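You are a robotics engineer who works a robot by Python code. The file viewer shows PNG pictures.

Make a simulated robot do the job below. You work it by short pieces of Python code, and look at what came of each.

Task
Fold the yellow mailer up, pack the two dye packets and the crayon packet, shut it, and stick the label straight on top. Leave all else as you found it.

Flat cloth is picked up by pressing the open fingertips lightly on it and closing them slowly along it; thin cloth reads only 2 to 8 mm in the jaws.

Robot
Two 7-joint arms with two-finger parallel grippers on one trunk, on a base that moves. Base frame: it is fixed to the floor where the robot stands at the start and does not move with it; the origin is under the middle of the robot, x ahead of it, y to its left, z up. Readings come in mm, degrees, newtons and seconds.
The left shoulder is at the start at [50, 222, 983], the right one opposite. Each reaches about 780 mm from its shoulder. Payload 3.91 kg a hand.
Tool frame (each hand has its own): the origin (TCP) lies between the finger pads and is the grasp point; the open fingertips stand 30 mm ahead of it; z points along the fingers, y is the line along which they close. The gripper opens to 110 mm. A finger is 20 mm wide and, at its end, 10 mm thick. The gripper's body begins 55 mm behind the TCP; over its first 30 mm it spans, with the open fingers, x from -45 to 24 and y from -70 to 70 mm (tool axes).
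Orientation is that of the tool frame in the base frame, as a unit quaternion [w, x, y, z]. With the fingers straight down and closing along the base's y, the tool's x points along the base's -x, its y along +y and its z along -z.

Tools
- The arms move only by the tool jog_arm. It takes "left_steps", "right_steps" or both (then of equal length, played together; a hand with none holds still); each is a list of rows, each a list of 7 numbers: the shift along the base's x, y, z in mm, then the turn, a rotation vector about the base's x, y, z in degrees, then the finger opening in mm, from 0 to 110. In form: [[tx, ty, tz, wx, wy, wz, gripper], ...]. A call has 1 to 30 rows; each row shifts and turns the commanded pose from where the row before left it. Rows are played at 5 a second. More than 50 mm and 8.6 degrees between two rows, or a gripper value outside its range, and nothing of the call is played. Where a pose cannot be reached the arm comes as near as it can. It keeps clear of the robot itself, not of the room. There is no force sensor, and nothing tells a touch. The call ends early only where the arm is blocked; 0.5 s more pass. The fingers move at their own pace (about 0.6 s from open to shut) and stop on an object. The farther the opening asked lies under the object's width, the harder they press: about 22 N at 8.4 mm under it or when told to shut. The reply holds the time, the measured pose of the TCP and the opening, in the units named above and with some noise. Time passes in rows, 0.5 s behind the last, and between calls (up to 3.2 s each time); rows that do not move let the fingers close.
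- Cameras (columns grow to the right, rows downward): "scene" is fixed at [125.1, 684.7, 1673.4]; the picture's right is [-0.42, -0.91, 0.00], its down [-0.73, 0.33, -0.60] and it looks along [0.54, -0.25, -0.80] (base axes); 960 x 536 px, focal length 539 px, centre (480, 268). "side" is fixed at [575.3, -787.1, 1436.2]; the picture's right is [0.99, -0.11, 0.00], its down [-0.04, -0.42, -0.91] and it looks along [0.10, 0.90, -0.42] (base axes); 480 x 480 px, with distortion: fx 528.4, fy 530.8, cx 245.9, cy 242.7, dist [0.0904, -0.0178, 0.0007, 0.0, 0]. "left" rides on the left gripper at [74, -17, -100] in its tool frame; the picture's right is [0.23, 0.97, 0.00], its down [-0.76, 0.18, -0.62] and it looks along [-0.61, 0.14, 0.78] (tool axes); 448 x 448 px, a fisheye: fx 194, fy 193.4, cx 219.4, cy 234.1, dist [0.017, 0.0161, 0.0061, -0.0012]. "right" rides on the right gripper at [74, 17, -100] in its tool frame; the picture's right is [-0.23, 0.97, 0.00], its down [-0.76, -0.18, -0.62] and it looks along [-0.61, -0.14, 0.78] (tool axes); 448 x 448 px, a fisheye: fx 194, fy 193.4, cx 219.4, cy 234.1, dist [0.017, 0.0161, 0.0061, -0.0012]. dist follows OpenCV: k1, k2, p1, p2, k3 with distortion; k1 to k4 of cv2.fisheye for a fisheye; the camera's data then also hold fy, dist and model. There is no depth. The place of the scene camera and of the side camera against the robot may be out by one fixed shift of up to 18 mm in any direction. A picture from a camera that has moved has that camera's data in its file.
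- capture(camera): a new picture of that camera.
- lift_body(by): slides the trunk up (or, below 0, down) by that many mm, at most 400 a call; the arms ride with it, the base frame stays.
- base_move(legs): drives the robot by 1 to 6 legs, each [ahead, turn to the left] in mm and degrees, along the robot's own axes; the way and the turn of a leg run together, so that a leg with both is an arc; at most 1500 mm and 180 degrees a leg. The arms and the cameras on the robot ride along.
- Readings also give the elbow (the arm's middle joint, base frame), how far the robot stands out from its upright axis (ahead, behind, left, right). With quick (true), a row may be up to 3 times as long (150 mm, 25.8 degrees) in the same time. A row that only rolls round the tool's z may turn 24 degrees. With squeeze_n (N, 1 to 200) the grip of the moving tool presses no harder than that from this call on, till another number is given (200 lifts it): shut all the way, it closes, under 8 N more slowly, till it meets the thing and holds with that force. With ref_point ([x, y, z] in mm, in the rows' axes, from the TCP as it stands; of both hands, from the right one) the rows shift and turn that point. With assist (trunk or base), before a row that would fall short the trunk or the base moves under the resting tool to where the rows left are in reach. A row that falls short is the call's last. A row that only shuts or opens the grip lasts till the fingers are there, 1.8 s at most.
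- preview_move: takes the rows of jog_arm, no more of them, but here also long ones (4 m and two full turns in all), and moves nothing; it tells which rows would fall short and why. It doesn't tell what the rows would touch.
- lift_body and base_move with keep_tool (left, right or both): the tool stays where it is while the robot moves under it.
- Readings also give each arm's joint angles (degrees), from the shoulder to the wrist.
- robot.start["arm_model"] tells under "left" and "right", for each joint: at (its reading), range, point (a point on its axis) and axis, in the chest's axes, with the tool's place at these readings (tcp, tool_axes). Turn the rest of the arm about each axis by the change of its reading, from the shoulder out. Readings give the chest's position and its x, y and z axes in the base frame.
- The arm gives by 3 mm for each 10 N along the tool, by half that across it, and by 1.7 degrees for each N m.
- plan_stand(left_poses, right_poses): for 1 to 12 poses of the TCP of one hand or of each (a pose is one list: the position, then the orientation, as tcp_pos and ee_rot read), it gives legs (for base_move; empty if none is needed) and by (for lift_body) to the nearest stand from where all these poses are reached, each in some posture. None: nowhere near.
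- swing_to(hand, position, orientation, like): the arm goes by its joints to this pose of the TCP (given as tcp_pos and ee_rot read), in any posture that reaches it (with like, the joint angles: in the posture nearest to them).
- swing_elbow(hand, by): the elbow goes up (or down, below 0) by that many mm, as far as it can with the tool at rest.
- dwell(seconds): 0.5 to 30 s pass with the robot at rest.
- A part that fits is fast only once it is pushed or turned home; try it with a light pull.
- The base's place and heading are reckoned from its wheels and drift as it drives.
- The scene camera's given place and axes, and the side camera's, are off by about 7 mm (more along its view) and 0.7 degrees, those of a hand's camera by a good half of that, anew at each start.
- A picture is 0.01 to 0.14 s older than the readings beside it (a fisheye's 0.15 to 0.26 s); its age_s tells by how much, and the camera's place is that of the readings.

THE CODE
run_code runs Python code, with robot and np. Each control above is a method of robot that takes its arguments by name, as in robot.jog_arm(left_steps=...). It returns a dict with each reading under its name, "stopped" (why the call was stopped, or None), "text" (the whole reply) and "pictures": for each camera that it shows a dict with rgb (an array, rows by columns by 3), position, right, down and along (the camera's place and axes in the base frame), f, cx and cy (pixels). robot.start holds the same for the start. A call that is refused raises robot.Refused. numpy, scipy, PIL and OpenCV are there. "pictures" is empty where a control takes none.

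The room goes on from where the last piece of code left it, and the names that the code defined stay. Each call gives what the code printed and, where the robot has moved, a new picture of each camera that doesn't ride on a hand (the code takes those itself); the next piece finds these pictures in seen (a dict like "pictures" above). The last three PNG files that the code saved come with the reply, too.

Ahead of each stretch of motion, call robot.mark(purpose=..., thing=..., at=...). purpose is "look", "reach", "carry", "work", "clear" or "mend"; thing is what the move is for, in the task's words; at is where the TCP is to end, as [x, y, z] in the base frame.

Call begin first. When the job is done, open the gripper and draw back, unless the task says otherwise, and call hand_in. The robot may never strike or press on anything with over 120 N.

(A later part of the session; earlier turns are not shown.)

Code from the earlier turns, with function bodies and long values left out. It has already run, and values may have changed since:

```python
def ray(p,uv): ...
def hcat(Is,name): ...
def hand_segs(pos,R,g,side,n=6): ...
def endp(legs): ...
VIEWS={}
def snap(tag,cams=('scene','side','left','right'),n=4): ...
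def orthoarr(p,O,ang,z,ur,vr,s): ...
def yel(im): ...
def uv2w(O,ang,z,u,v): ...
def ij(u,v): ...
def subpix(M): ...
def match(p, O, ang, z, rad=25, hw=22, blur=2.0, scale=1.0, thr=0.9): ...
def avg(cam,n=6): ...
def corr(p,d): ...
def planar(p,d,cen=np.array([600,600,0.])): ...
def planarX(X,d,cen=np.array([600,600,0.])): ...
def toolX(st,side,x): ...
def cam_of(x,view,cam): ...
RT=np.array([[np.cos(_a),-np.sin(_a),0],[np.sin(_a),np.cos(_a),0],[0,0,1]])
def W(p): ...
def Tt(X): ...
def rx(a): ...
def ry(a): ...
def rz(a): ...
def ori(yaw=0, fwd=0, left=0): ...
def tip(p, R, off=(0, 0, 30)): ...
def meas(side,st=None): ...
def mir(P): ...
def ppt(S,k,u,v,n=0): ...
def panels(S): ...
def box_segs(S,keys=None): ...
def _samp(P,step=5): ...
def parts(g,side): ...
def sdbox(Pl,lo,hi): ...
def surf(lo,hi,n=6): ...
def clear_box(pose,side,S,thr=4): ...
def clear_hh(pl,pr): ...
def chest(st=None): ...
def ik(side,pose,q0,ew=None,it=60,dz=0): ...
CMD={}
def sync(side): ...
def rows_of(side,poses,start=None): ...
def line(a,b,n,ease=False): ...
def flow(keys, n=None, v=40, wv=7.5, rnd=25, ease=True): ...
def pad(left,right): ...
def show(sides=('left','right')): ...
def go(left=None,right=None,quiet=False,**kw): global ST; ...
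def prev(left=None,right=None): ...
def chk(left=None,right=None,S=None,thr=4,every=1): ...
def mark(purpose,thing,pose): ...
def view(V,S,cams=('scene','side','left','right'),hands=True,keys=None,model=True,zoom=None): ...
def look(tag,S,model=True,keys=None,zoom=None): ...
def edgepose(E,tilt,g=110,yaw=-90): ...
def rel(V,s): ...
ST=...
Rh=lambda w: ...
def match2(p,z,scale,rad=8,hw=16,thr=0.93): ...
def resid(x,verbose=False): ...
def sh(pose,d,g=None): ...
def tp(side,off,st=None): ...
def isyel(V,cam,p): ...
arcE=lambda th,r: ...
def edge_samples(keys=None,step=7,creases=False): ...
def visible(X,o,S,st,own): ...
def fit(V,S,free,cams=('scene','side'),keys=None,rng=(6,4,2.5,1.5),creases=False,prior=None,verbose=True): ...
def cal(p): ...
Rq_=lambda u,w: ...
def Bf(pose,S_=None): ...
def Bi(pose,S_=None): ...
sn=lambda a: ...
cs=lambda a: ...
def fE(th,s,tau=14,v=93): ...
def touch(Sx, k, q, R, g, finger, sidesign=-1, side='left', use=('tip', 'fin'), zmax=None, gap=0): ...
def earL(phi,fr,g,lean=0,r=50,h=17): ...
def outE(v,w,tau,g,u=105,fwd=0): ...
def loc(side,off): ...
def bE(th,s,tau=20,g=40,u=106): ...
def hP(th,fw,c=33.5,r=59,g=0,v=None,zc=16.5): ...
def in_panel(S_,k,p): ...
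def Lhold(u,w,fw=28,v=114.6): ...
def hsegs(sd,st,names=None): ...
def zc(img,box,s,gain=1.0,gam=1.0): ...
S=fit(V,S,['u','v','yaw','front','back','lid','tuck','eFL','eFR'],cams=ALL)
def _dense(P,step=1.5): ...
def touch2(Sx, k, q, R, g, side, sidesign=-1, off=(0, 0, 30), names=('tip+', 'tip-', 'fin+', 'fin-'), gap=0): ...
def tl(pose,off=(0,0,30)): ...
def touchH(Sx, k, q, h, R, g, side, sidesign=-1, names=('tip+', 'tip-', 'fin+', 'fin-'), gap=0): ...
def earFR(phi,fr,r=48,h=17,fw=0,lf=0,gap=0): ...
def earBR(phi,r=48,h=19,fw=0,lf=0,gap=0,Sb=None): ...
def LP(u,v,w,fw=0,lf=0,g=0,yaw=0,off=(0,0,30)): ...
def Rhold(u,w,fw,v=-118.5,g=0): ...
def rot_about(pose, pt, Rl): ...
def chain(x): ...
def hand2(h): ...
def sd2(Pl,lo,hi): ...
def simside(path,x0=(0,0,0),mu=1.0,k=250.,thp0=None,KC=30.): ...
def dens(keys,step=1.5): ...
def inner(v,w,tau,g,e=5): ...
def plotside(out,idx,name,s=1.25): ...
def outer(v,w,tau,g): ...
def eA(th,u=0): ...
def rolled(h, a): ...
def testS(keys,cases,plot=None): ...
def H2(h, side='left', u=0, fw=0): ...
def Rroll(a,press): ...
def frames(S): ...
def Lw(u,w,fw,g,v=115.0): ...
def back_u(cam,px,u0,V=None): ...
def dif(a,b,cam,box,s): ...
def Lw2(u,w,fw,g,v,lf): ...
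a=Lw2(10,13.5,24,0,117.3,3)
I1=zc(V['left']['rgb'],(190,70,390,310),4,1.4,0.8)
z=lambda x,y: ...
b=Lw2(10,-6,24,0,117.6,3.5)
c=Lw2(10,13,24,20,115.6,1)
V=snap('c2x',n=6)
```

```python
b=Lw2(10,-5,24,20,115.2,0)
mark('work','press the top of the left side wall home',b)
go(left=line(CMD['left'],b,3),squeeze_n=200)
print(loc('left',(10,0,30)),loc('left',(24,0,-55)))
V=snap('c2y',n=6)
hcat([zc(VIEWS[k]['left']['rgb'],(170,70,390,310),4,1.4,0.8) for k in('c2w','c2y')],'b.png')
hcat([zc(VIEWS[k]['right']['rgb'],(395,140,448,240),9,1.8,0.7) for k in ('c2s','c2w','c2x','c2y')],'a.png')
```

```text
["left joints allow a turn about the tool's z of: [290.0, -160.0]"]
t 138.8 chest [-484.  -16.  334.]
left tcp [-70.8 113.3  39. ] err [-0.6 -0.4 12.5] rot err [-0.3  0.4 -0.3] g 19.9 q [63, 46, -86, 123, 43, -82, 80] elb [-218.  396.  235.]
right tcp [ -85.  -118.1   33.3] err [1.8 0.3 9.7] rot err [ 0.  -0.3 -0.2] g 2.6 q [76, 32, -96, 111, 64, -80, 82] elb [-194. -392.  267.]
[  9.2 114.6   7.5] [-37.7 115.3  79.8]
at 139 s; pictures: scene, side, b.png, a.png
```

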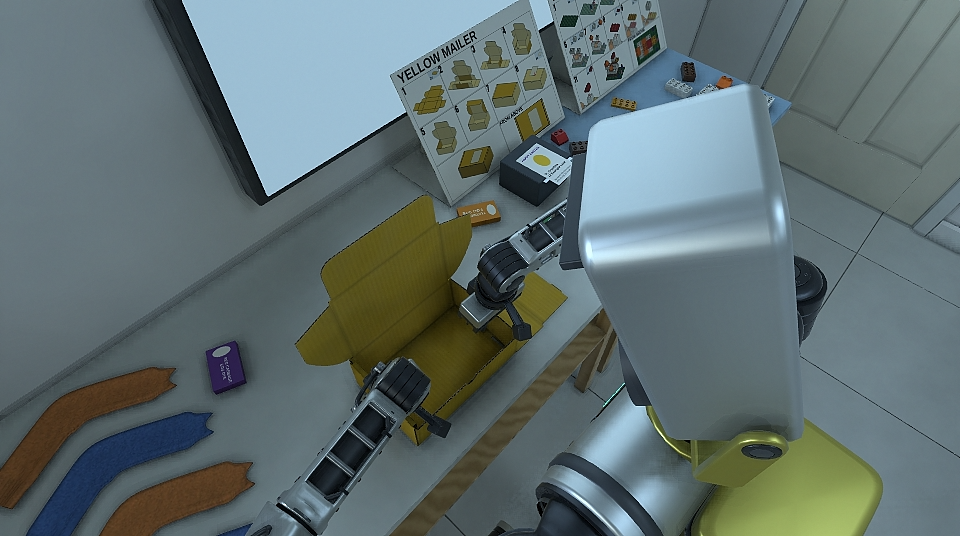

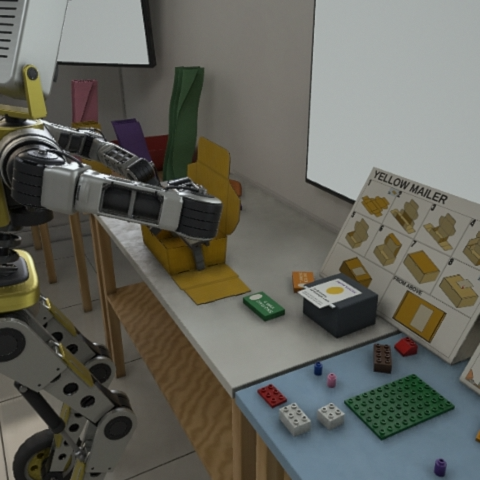

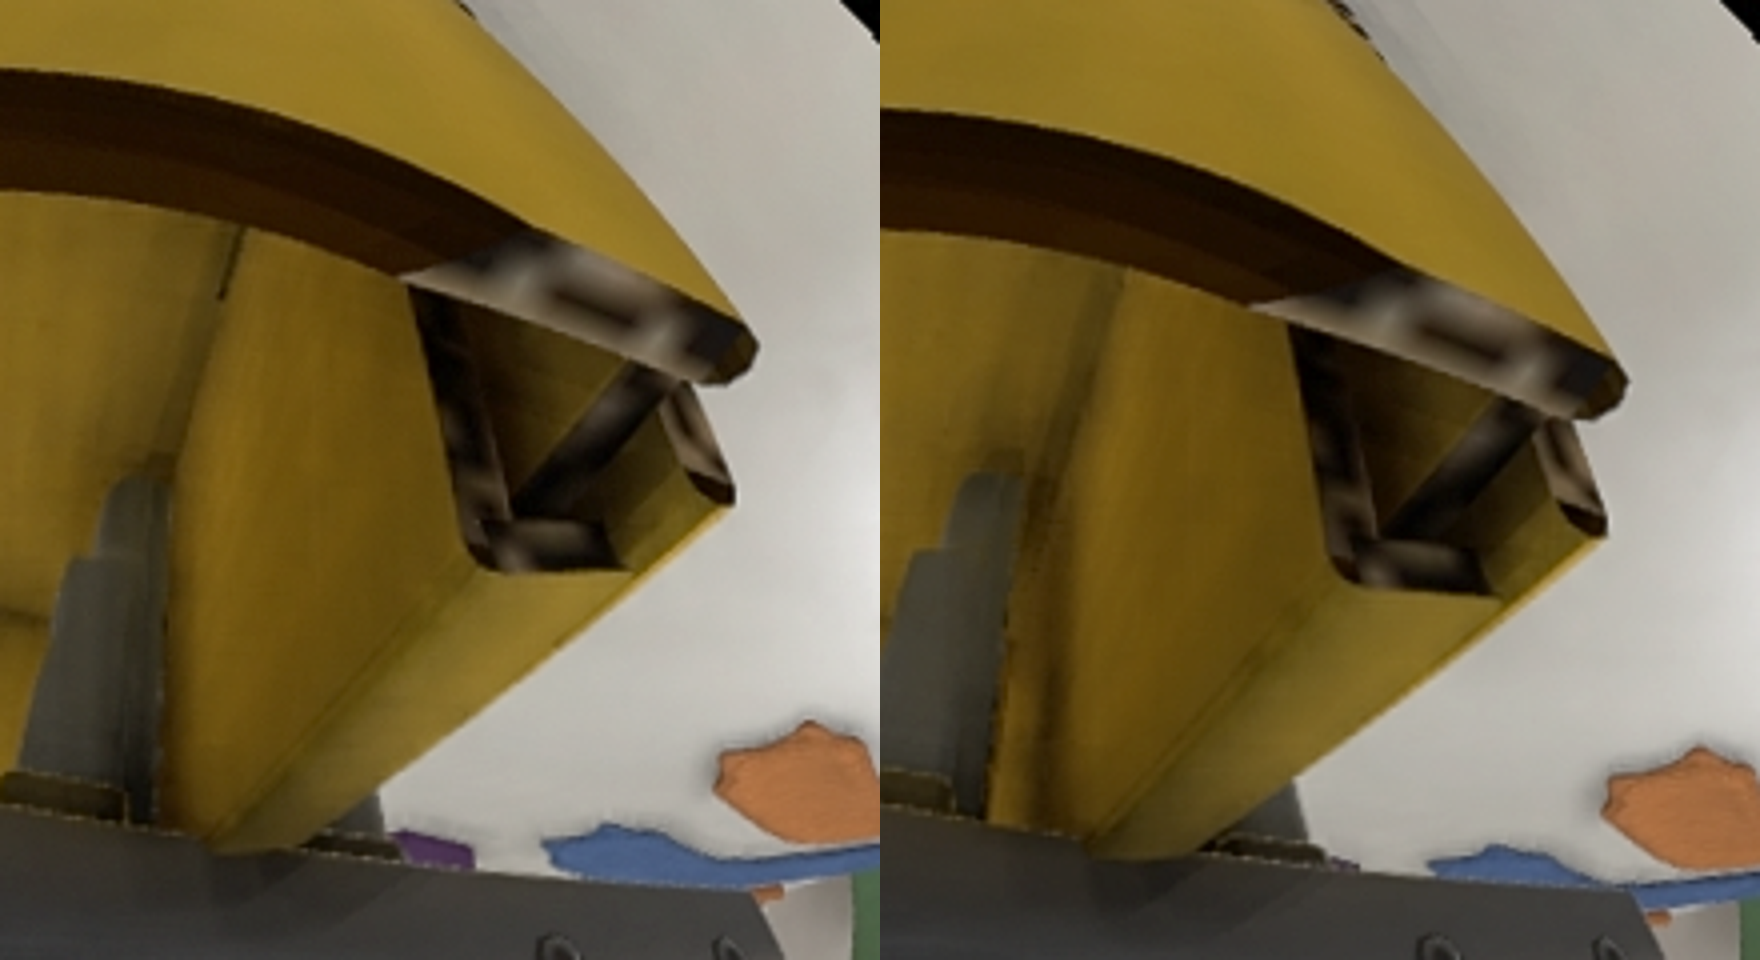

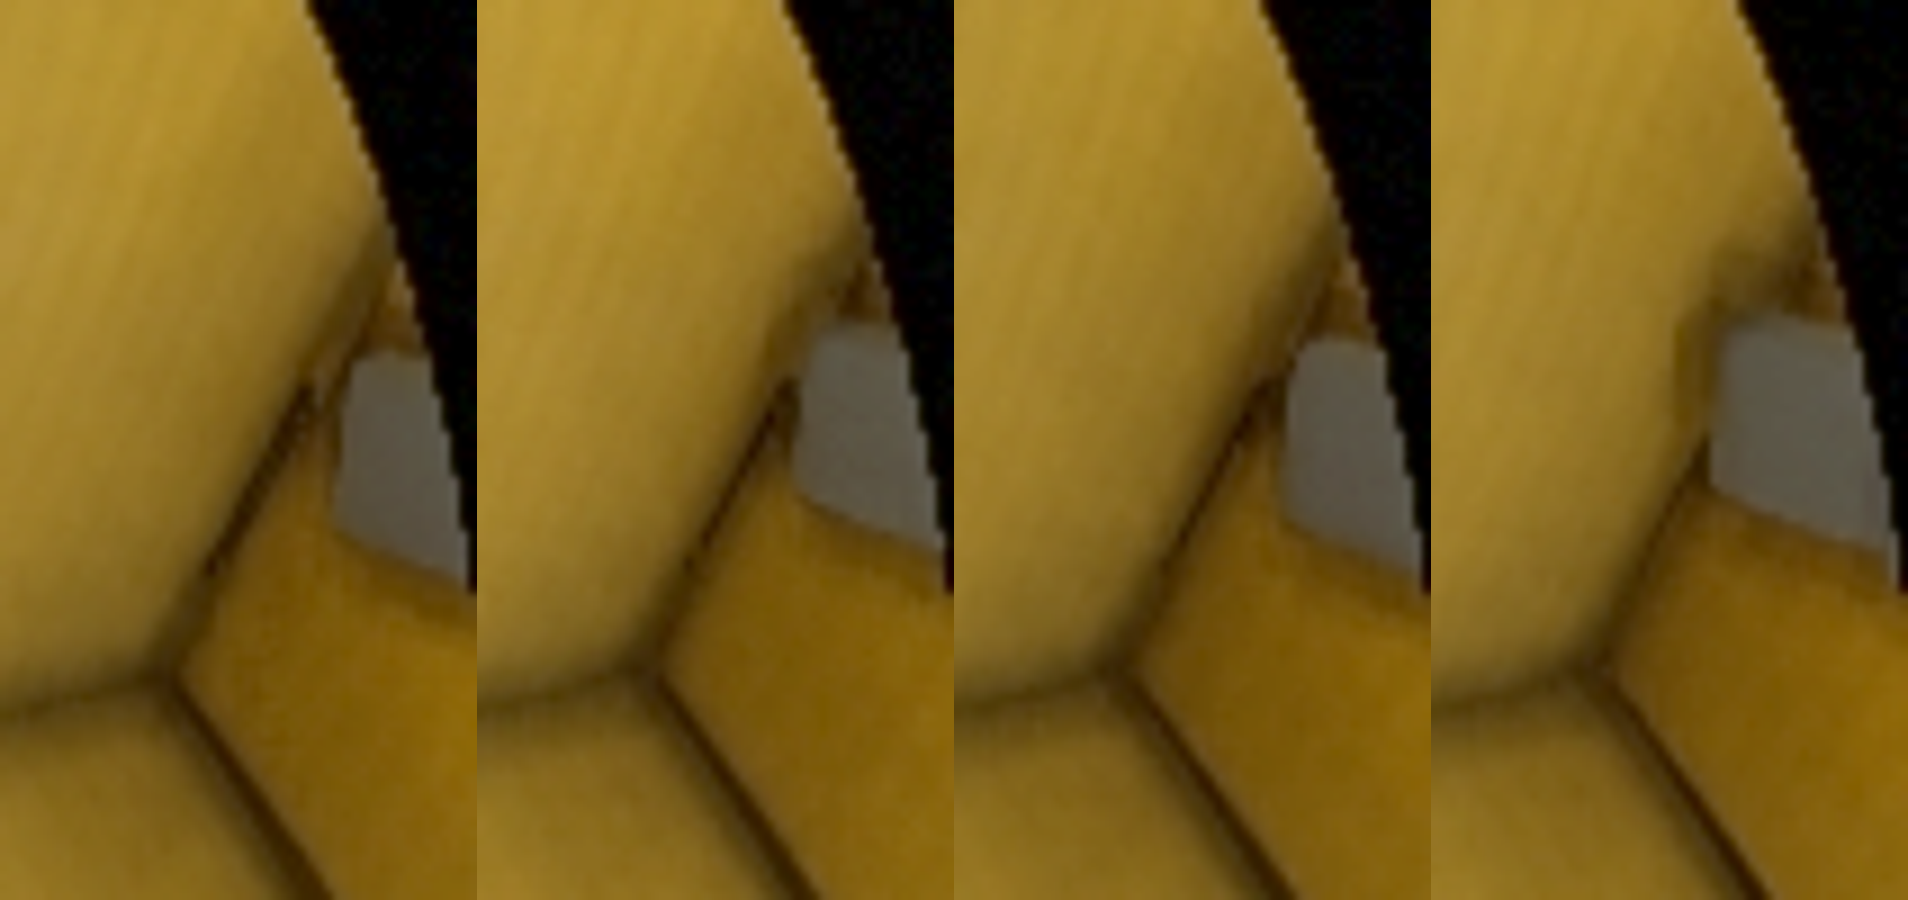

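```python
def tiltL(tag,a,b,u0=-73.5,cam='left',x0=170,off=0):
    p=cal(VIEWS[tag][cam]); o=Bi((Tt(p['position']),np.eye(3),0))[0]; X=[]
    for q in (a,b):
        d=rz(S['yaw']).T@RT.T@ray(p,(x0+(q[0]-off)/4,70+q[1]/4))[1]; X.append(o+d*(u0-o[0])/d[0])
    d=X[0]-X[1]; return X[0].round(1),X[1].round(1),round(float(np.degrees(np.arctan2(d[2],abs(d[1])))),1)
print('w',tiltL('c2w',(505,573),(628,570)))
print('x',tiltL('c2x',(1345,479),(1453,477),off=880))
print('y',tiltL('c2y',(1368,588),(1498,597),off=880))
S1=fit(V,dict(S,oL=89,bL=82,iL=98),['u','v','yaw','front','back','lid'],cams=('scene','side'),keys=['front','back','lid','tuck','dL','dR','oR','iR','eFR','eBR','oL'],rng=(3,2,1.5))
zc(V['left']['rgb'],(250,130,370,240),9,1.8,0.65).save('a.png')
```

```text
w (array([-73.5, 114.8,  82.7]), array([-73.5, 120.5,  81.2]), 15.0)
x (array([-73.5, 113.9,  82.6]), array([-73.5, 119.2,  80.8]), 19.4)
y (array([-73.5, 113.3,  82.6]), array([-73.5, 119. ,  81.4]), 11.3)
{'u': -79.9, 'v': -0.5, 'yaw': -1.4, 'front': 84.1, 'back': 85.3, 'lid': -0.6} n [('scene', 159), ('side', 168)] med 0.27
at 139 s; pictures: a.png
```

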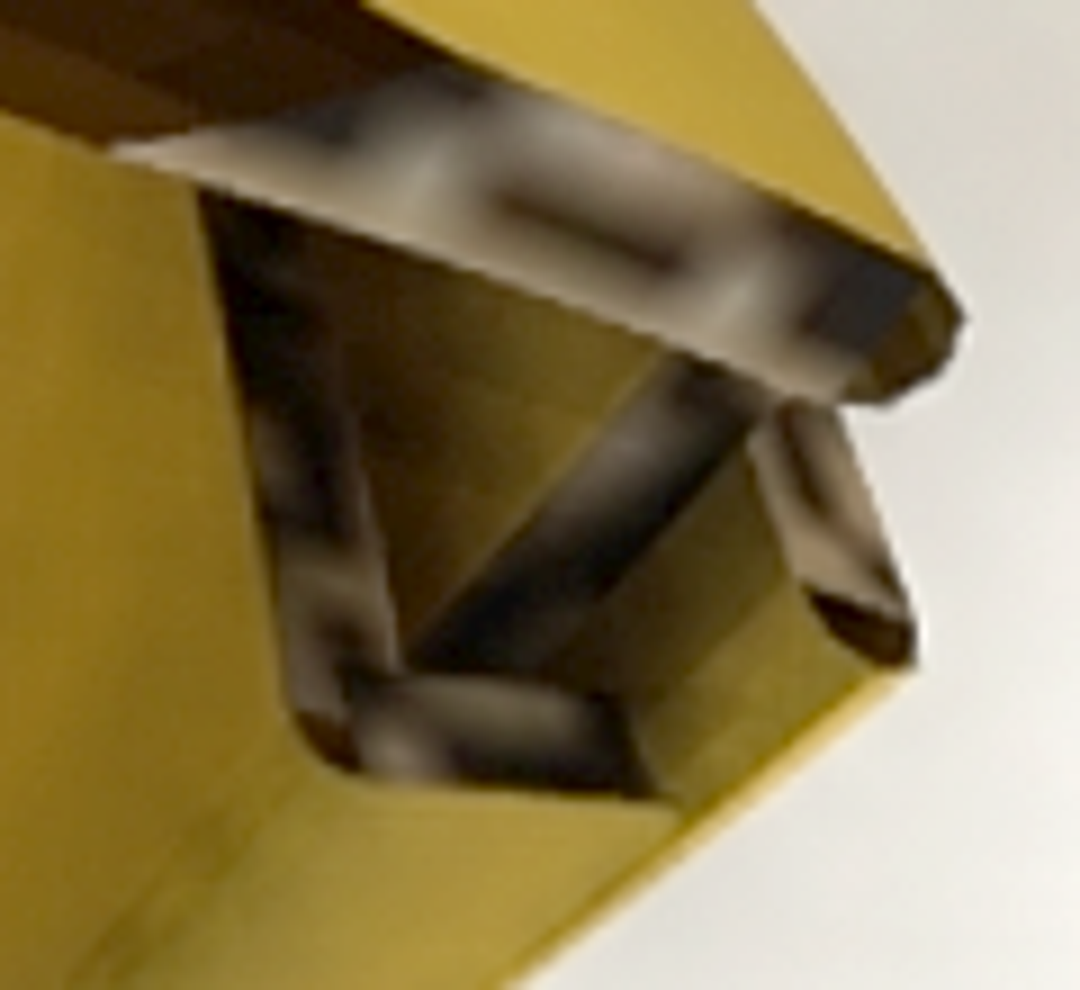

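```python
S.update(u=-80.0,v=-0.8,yaw=-1.5,front=84.2,back=85.2)
def Lpalm(u,v,w,fw,lf,g,yc=0,side=1): return LP(u,side*v,w,fw,side*lf,g,off=(24,side*yc,-55))
print(tl(CMD['left'],(24,0,-55)))
a=Lpalm(-40,113.5,78,24,9,24,3); b=Lpalm(-40,113.5,66,24,9,0,3)
print(tl(a,(10,-10,30)),tl(a,(10,-20,30)),tl(a,(10,10,-40)),clear_box(Lpalm(-40,113.5,80,24,9,20,3),'left',dict(S,oL=89,bL=80,iL=100),12))
mark('work','press the top of the left side wall home',b)
go(left=[Lpalm(-39,114,75,24,4.5,24,1.5),a,Lpalm(-40,113.5,72,24,9,19,3),b,b],squeeze_n=9)
print(loc('left',(24,3,-55)),loc('left',(10,-20,30)))
V=snap('c2z',n=6)
hcat([zc(VIEWS[k]['left']['rgb'],(170,70,390,310),4,1.4,0.8) for k in('c2y','c2z')],'b.png')
hcat([zc(VIEWS[k]['right']['rgb'],(395,140,448,240),9,1.8,0.7) for k in ('c2s','c2x','c2y','c2z')],'a.png')
print([l for l in ST['text'].split('\n') if not l.startswith(('left_','right_'))])
```

```text
[-37.4 114.8  67. ]
[  7.4 111.9   4.9] [  7.4 102.    3.3] [-21.1 121.7  71.2] {'tip-/base': 3.5, 'cam/front': 9.4, 'tip+/eBL': 10.1, 'tip-/eBL': 4.7, 'fin+/eBL': 5.8, 'fin-/eBL': 7.7, 'tip-/eFL': 8.9, 'fin+/eFL': 4.0, 'fin-/eFL': 8.1, 'body/eFL': 1.6, 'tip+/oL': 7.7, 'tip-/oL': 5.9, 'fin+/oL': 0.1, 'fin-/oL': 9.2, 'body/oL': 1.0, 'fin+/bL': 0.1, 'body/bL': -0.5, 'tip-/iL': 0.6, 'fin+/iL': 5.7, 'fin-/iL': 3.4, 'body/iL': -0.5, 'tip+/table': 10.0, 'tip-/table': 5.3}
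["left joints allow a turn about the tool's z of: [280.0, -160.0]"]
t 140.3 chest [-484.  -16.  334.]
left tcp [-71.7 114.2  37.9] err [ 1.  -1.7 12.4] rot err [-1.3  0.2 -0.3] g 17.5 q [64, 42, -88, 121, 41, -91, 80] elb [-201.  375.  233.]
right tcp [ -84.9 -118.1   33.3] err [1.9 0.2 9.7] rot err [ 0.1 -0.2 -0.2] g 2.6 q [76, 32, -96, 111, 64, -80, 82] elb [-194. -392.  267.]
[-38.9 113.   78.5] [ 8.2 99.5  4. ]
['t: 140.3', "left joints allow a turn about the tool's z of: [280.0, -160.0]", 'trunk travel left (down, up): [-375.0, 108.0]', 'robot x, y, heading: [162.0, 396.7, 20.1]', 'stands out: [435.0, 293.0, 463.0, 421.0]', 'chest position: [160.6, 394.5, 1133.8]', 'chest axes: [[0.9384, 0.3454, 0.0028], [-0.3454, 0.9384, 0.0001], [-0.0026, -0.0011, 1.0]]']
at 140 s; pictures: scene, side, b.png, a.png
```

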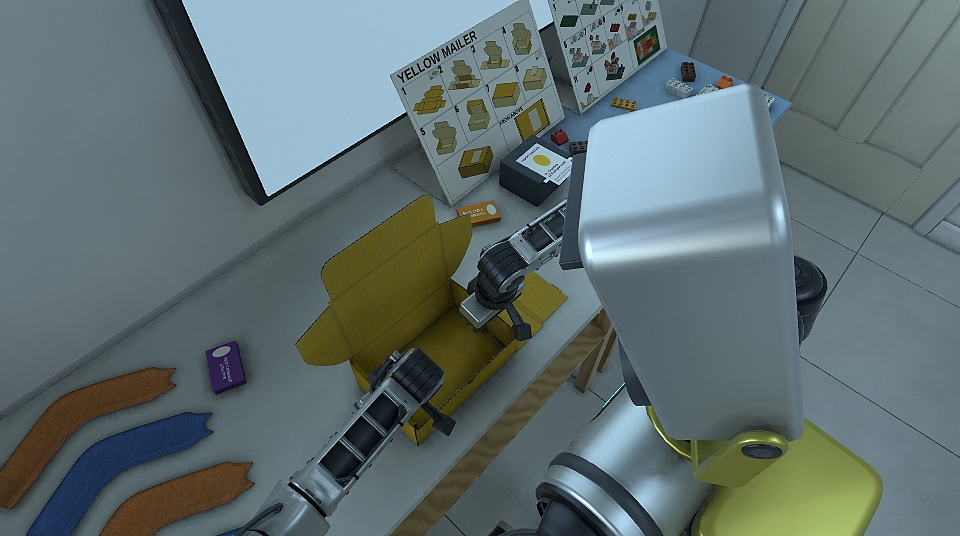

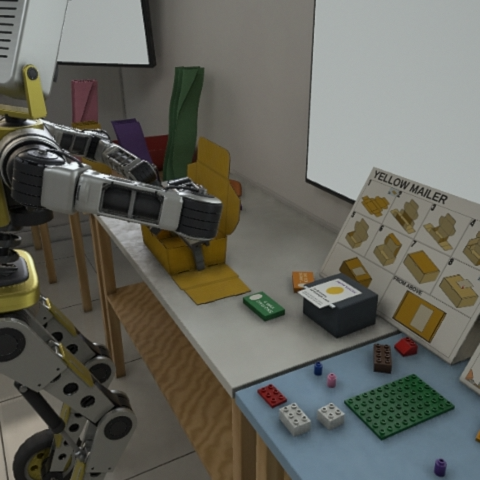

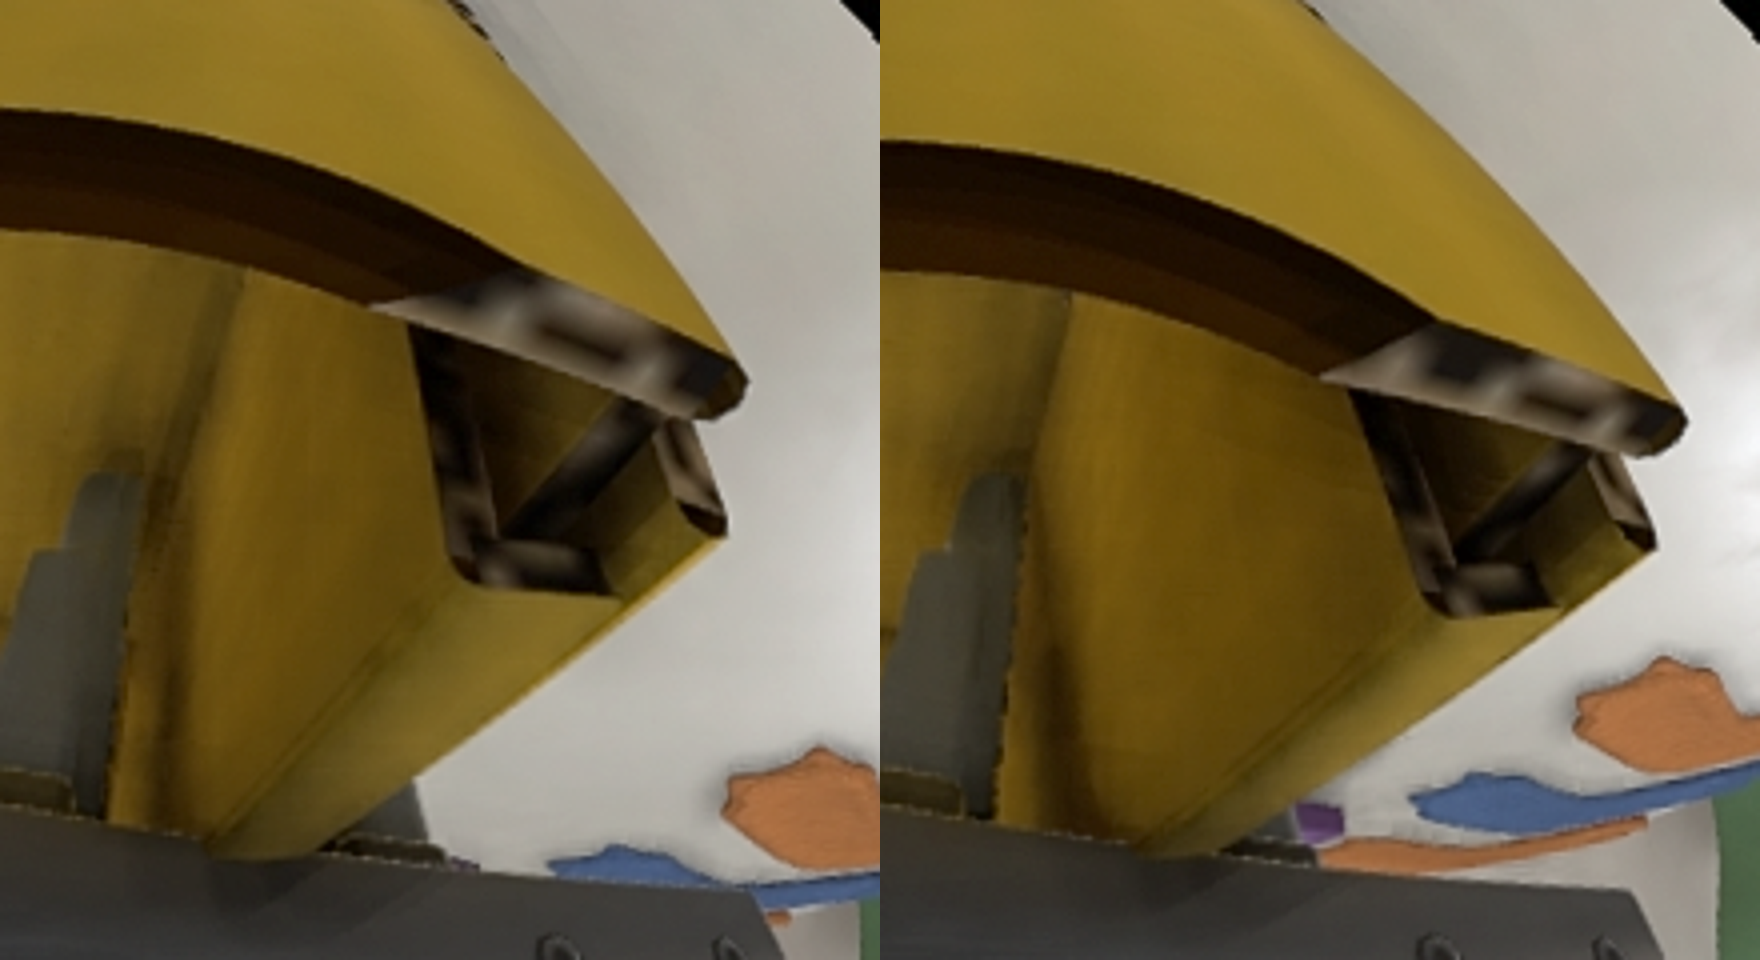

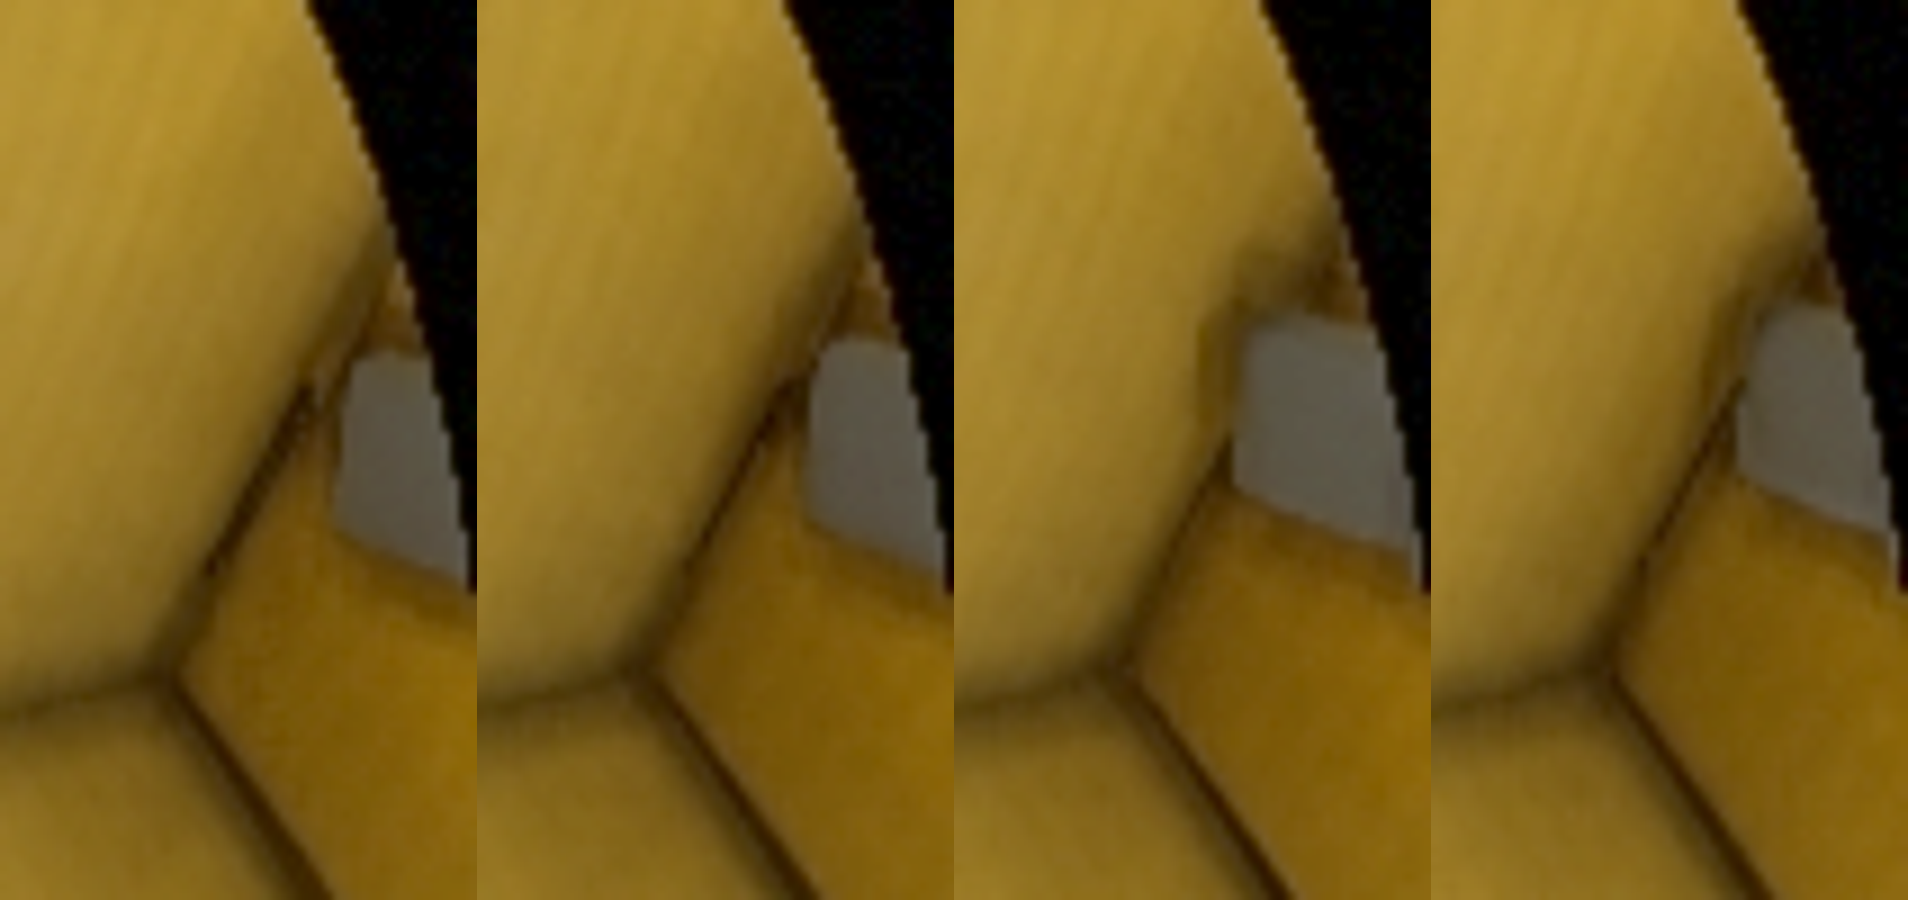

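```python
print('z',tiltL('c2z',(1458,617),(1560,605),off=880))
c=Lw2(10,12,24,22,115.3,0)
mark('work','check that the left side wall holds',c)
r0=CMD['right']; ra=Rhold(-3.2,3,10,-116.3,0); rb=Rhold(-2.5,10.5,10,-116.3,9)
go(left=[Lpalm(-40,113.5,76,24,9,24,3),Lpalm(-39,114,83,24,4.5,24,1.5),c],right=[line(r0,ra,2)[0],ra,(ra[0],ra[1],9),rb],squeeze_n=200)
print(loc('right',(10,0,30)))
V=snap('c3a',n=6)
S1=fit(V,dict(S,oL=89,bL=82,iL=98),['u','v','yaw','front','back','lid'],cams=('scene','side'),keys=['front','back','lid','tuck','dL','dR','oR','iR','eFR','eBR','oL'],rng=(4,3,2,1.5))
hcat([zc(VIEWS[k]['left']['rgb'],(170,70,390,310),4,1.4,0.8) for k in('c2x','c3a')],'b.png')
hcat([zc(VIEWS[k]['right']['rgb'],(120,60,300,290),4,1.4,0.8) for k in ('c2x','c3a')],'c.png')
```

```text
z (array([-73.5, 113.1,  81.9]), array([-73.5, 119.2,  80.7]), 10.9)
["left joints allow a turn about the tool's z of: [290.0, -160.0]", "right joints allow a turn about the tool's z of: [120.0, -260.0]"]
t 142.1 chest [-481.  -16.  333.]
left tcp [-71.  114.5  41.5] err [-1.   0.2 -2. ] rot err [ 0.  -0.3  0. ] g 22.1 q [62, 46, -85, 124, 42, -84, 80] elb [-219.  396.  232.]
right tcp [ -80.3 -117.6   43.4] err [ 0.6 -0.4  1.6] rot err [ 0.2 -0.3 -0.1] g 9.3 q [77, 32, -96, 111, 65, -81, 81] elb [-193. -392.  272.]
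[  -1.7 -116.6   12.1]
{'u': -78.8, 'v': -0.1, 'yaw': -0.9, 'front': 84.0, 'back': 85.5, 'lid': -0.7} n [('scene', 155), ('side', 169)] med 0.26
at 142 s; pictures: scene, side, b.png, c.png
```

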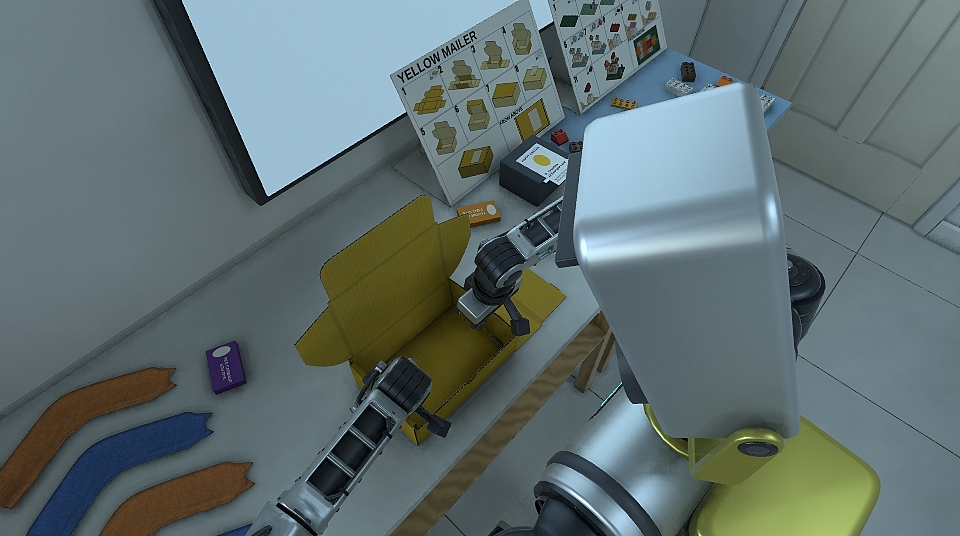

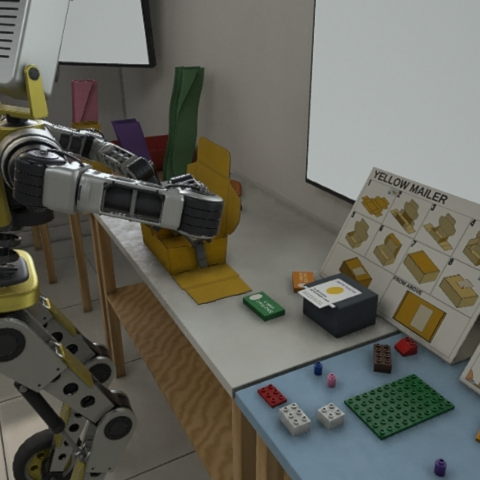

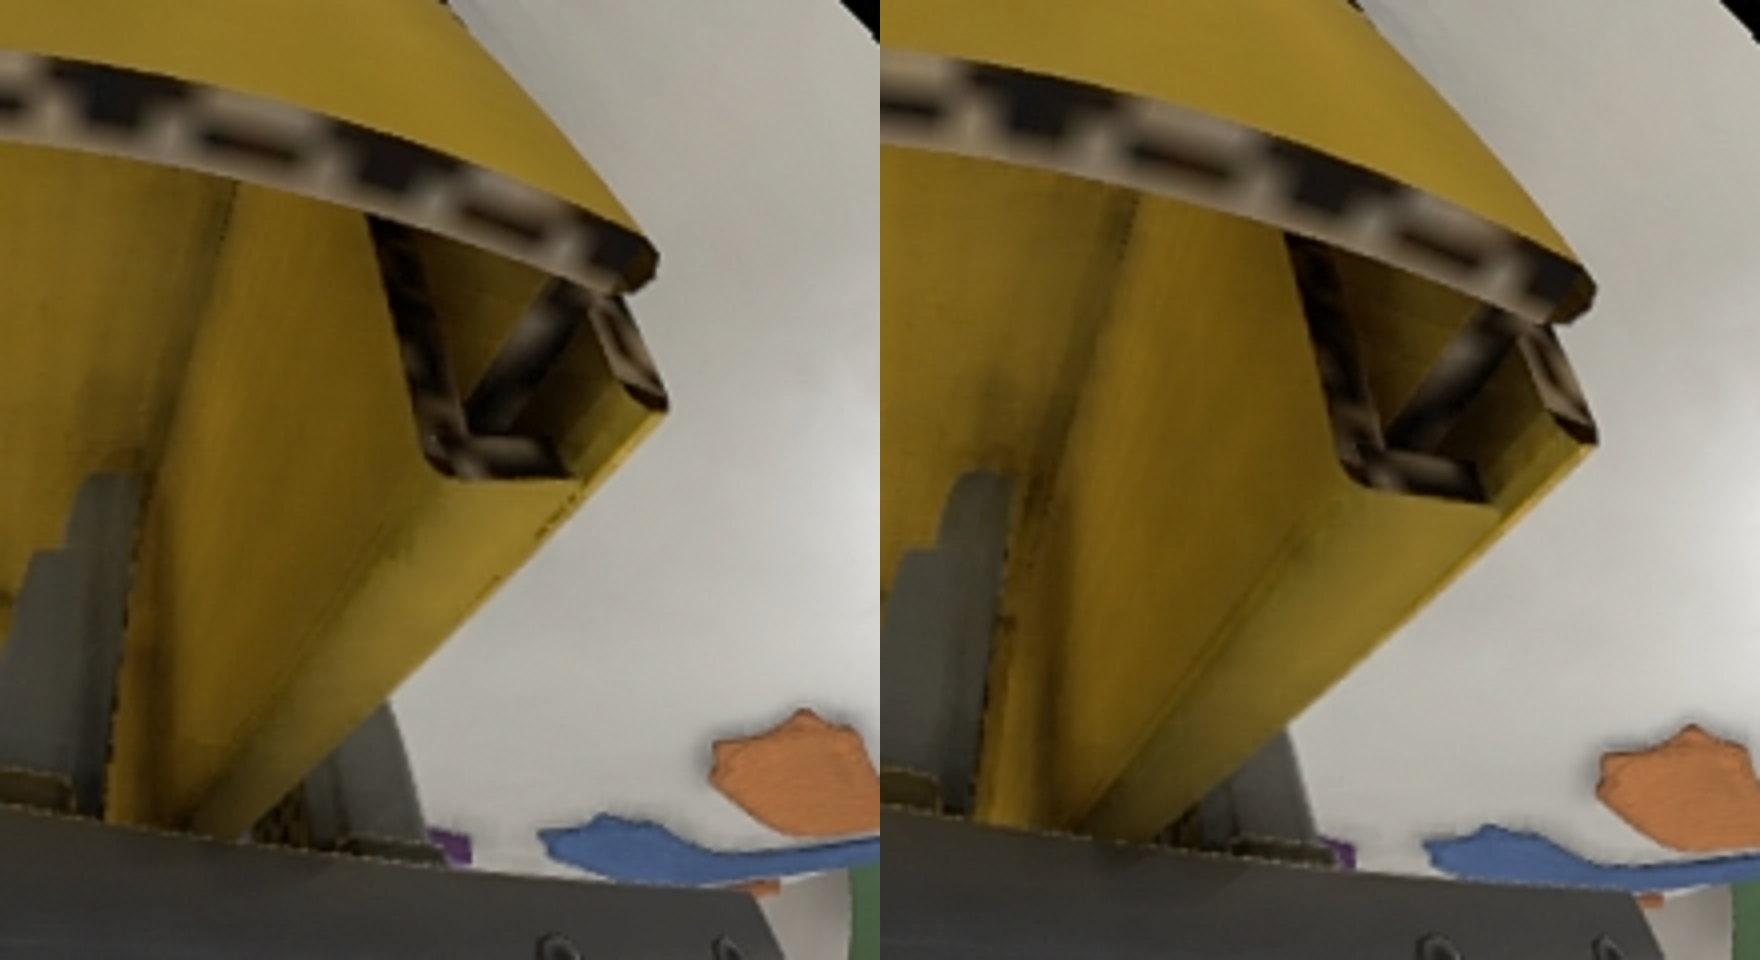

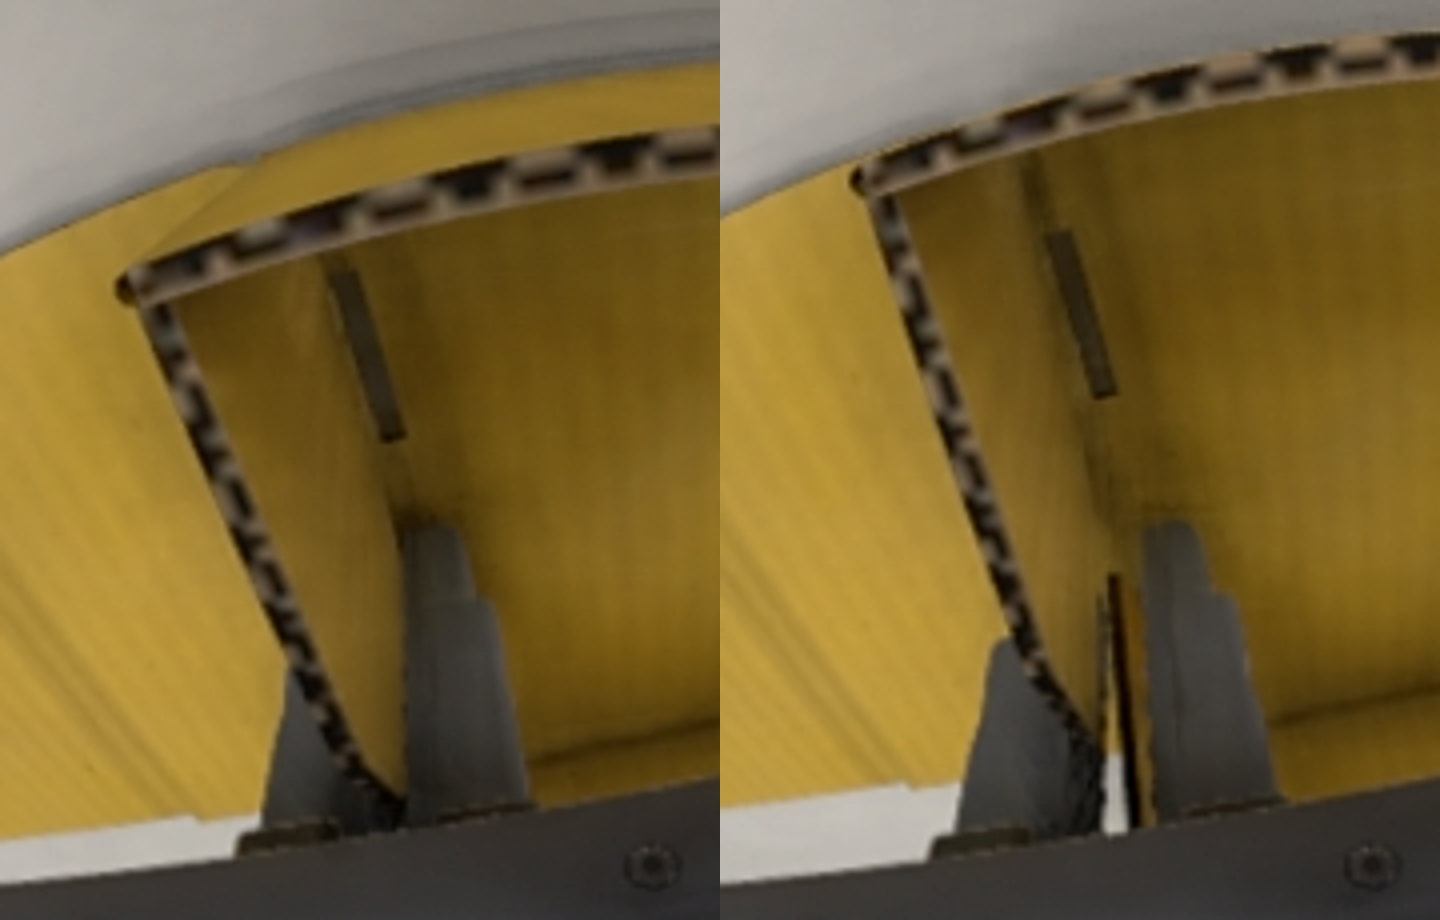

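```python
print('3a',tiltL('c3a',(1375,488),(1497,507),off=880))
mark('work','draw the front and back walls upright by the right ears',Rhold(-2.5,3,10,-116.3,0))
rb=CMD['right']
go(right=[(rb[0],rb[1],0),Rhold(-2.5,7,10,-116.3,0),Rhold(-2.5,4,10,-116.3,0)],squeeze_n=200)
print(loc('right',(10,0,30)))
V=snap('c3b',n=6)
S1=fit(V,dict(S,oL=89,bL=82,iL=98,front=86,back=87),['u','v','yaw','front','back','lid'],cams=('scene','side'),keys=['front','back','lid','tuck','dL','dR','oR','iR','eFR','eBR','oL'],rng=(4,3,2,1.5))
hcat([zc(VIEWS[k]['left']['rgb'],(170,70,390,310),4,1.4,0.8) for k in('c3a','c3b')],'b.png')
```

```text
3a (array([-73.5, 115. ,  80.2]), array([-73.5, 121.1,  79.1]), 10.1)
["right joints allow a turn about the tool's z of: [120.0, -260.0]"]
t 143.3 chest [-484.  -16.  334.]
left tcp [-70.7 115.4  41.3] err [-0.6  1.1 -2.2] rot err [ 0.  -0.3  0. ] g 22.1 q [62, 46, -85, 124, 42, -83, 80] elb [-219.  396.  232.]
right tcp [ -80.2 -115.5   40.7] err [0.7 1.6 5.4] rot err [-0.1  0.2  0.1] g 2.6 q [77, 31, -95, 110, 65, -81, 81] elb [-192. -391.  272.]
[  -1.9 -114.7    9.4]
{'u': -79.0, 'v': -0.1, 'yaw': -1.0, 'front': 84.3, 'back': 85.3, 'lid': -0.4} n [('scene', 149), ('side', 166)] med 0.26
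at 143 s; pictures: scene, side, b.png
```

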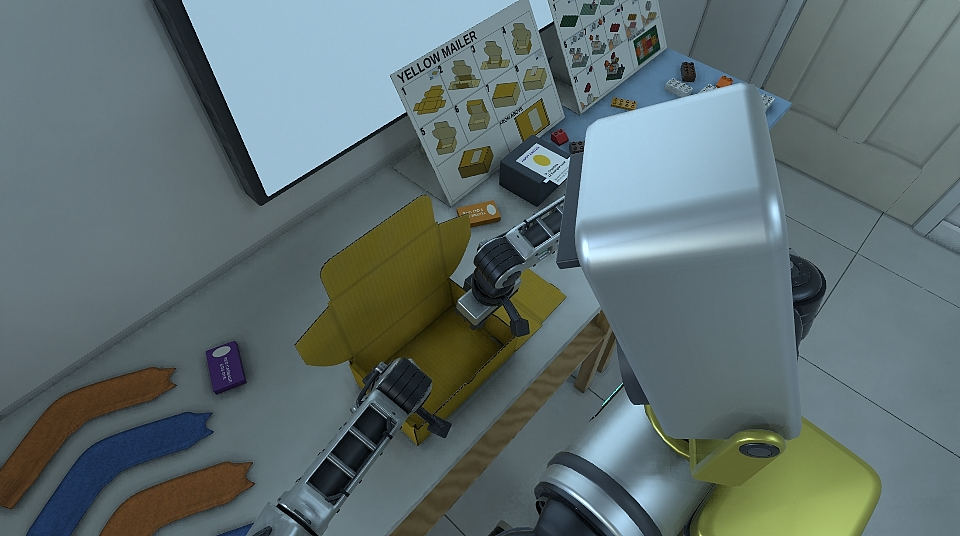

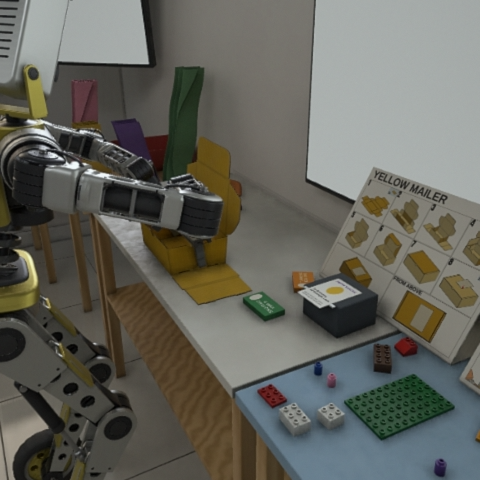

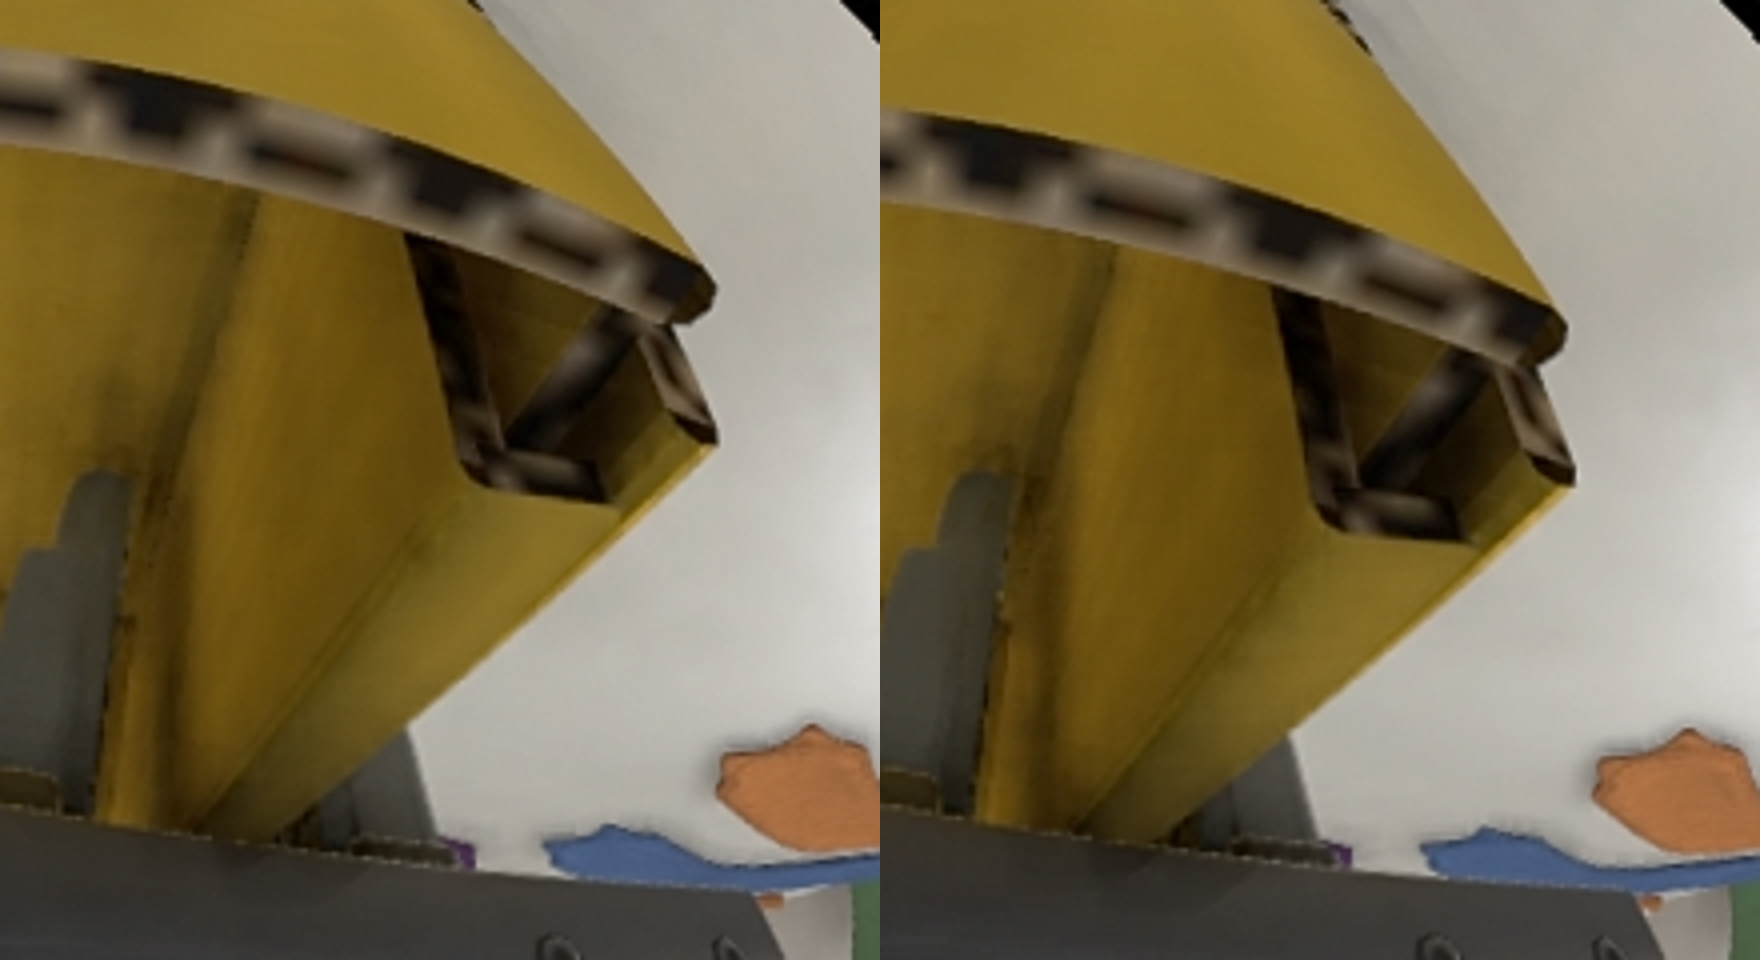

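```python
KK=['front','back','lid','tuck','dL','dR','oR','iR','eFR','eBR','oL']
for w_ in (0.5,-3.5):
    go(right=[Rhold(-2.5,w_,10,-116.0,0)],squeeze_n=200,quiet=True)
    print(w_,loc('right',(10,0,30)))
    V=snap('c3c',n=5)
    S1=fit(V,dict(S,u=-79,v=0,yaw=-1,oL=89,bL=82,iL=98,front=85,back=86),['u','v','yaw','front','back','lid','tilt'],cams=('scene','side'),keys=KK,rng=(4,3,2,1.5))
    if S1['back']>86.8 or loc('right',(10,0,30))[2]<4: break
hcat([zc(VIEWS[k]['left']['rgb'],(170,70,390,310),4,1.4,0.8) for k in('c3b','c3c')],'b.png')
```

```text
0.5 [  -2.5 -113.9    8.5]
{'u': -78.7, 'v': 0.2, 'yaw': -1.0, 'front': 84.1, 'back': 85.5, 'lid': -0.5, 'tilt': 0.1} n [('scene', 151), ('side', 159)] med 0.26
-3.5 [  -1.3 -113.7    5.6]
{'u': -78.6, 'v': 0.2, 'yaw': -1.0, 'front': 86.0, 'back': 88.1, 'lid': -1.8, 'tilt': 0.1} n [('scene', 147), ('side', 167)] med 0.4
at 144 s; pictures: scene, side, b.png
```

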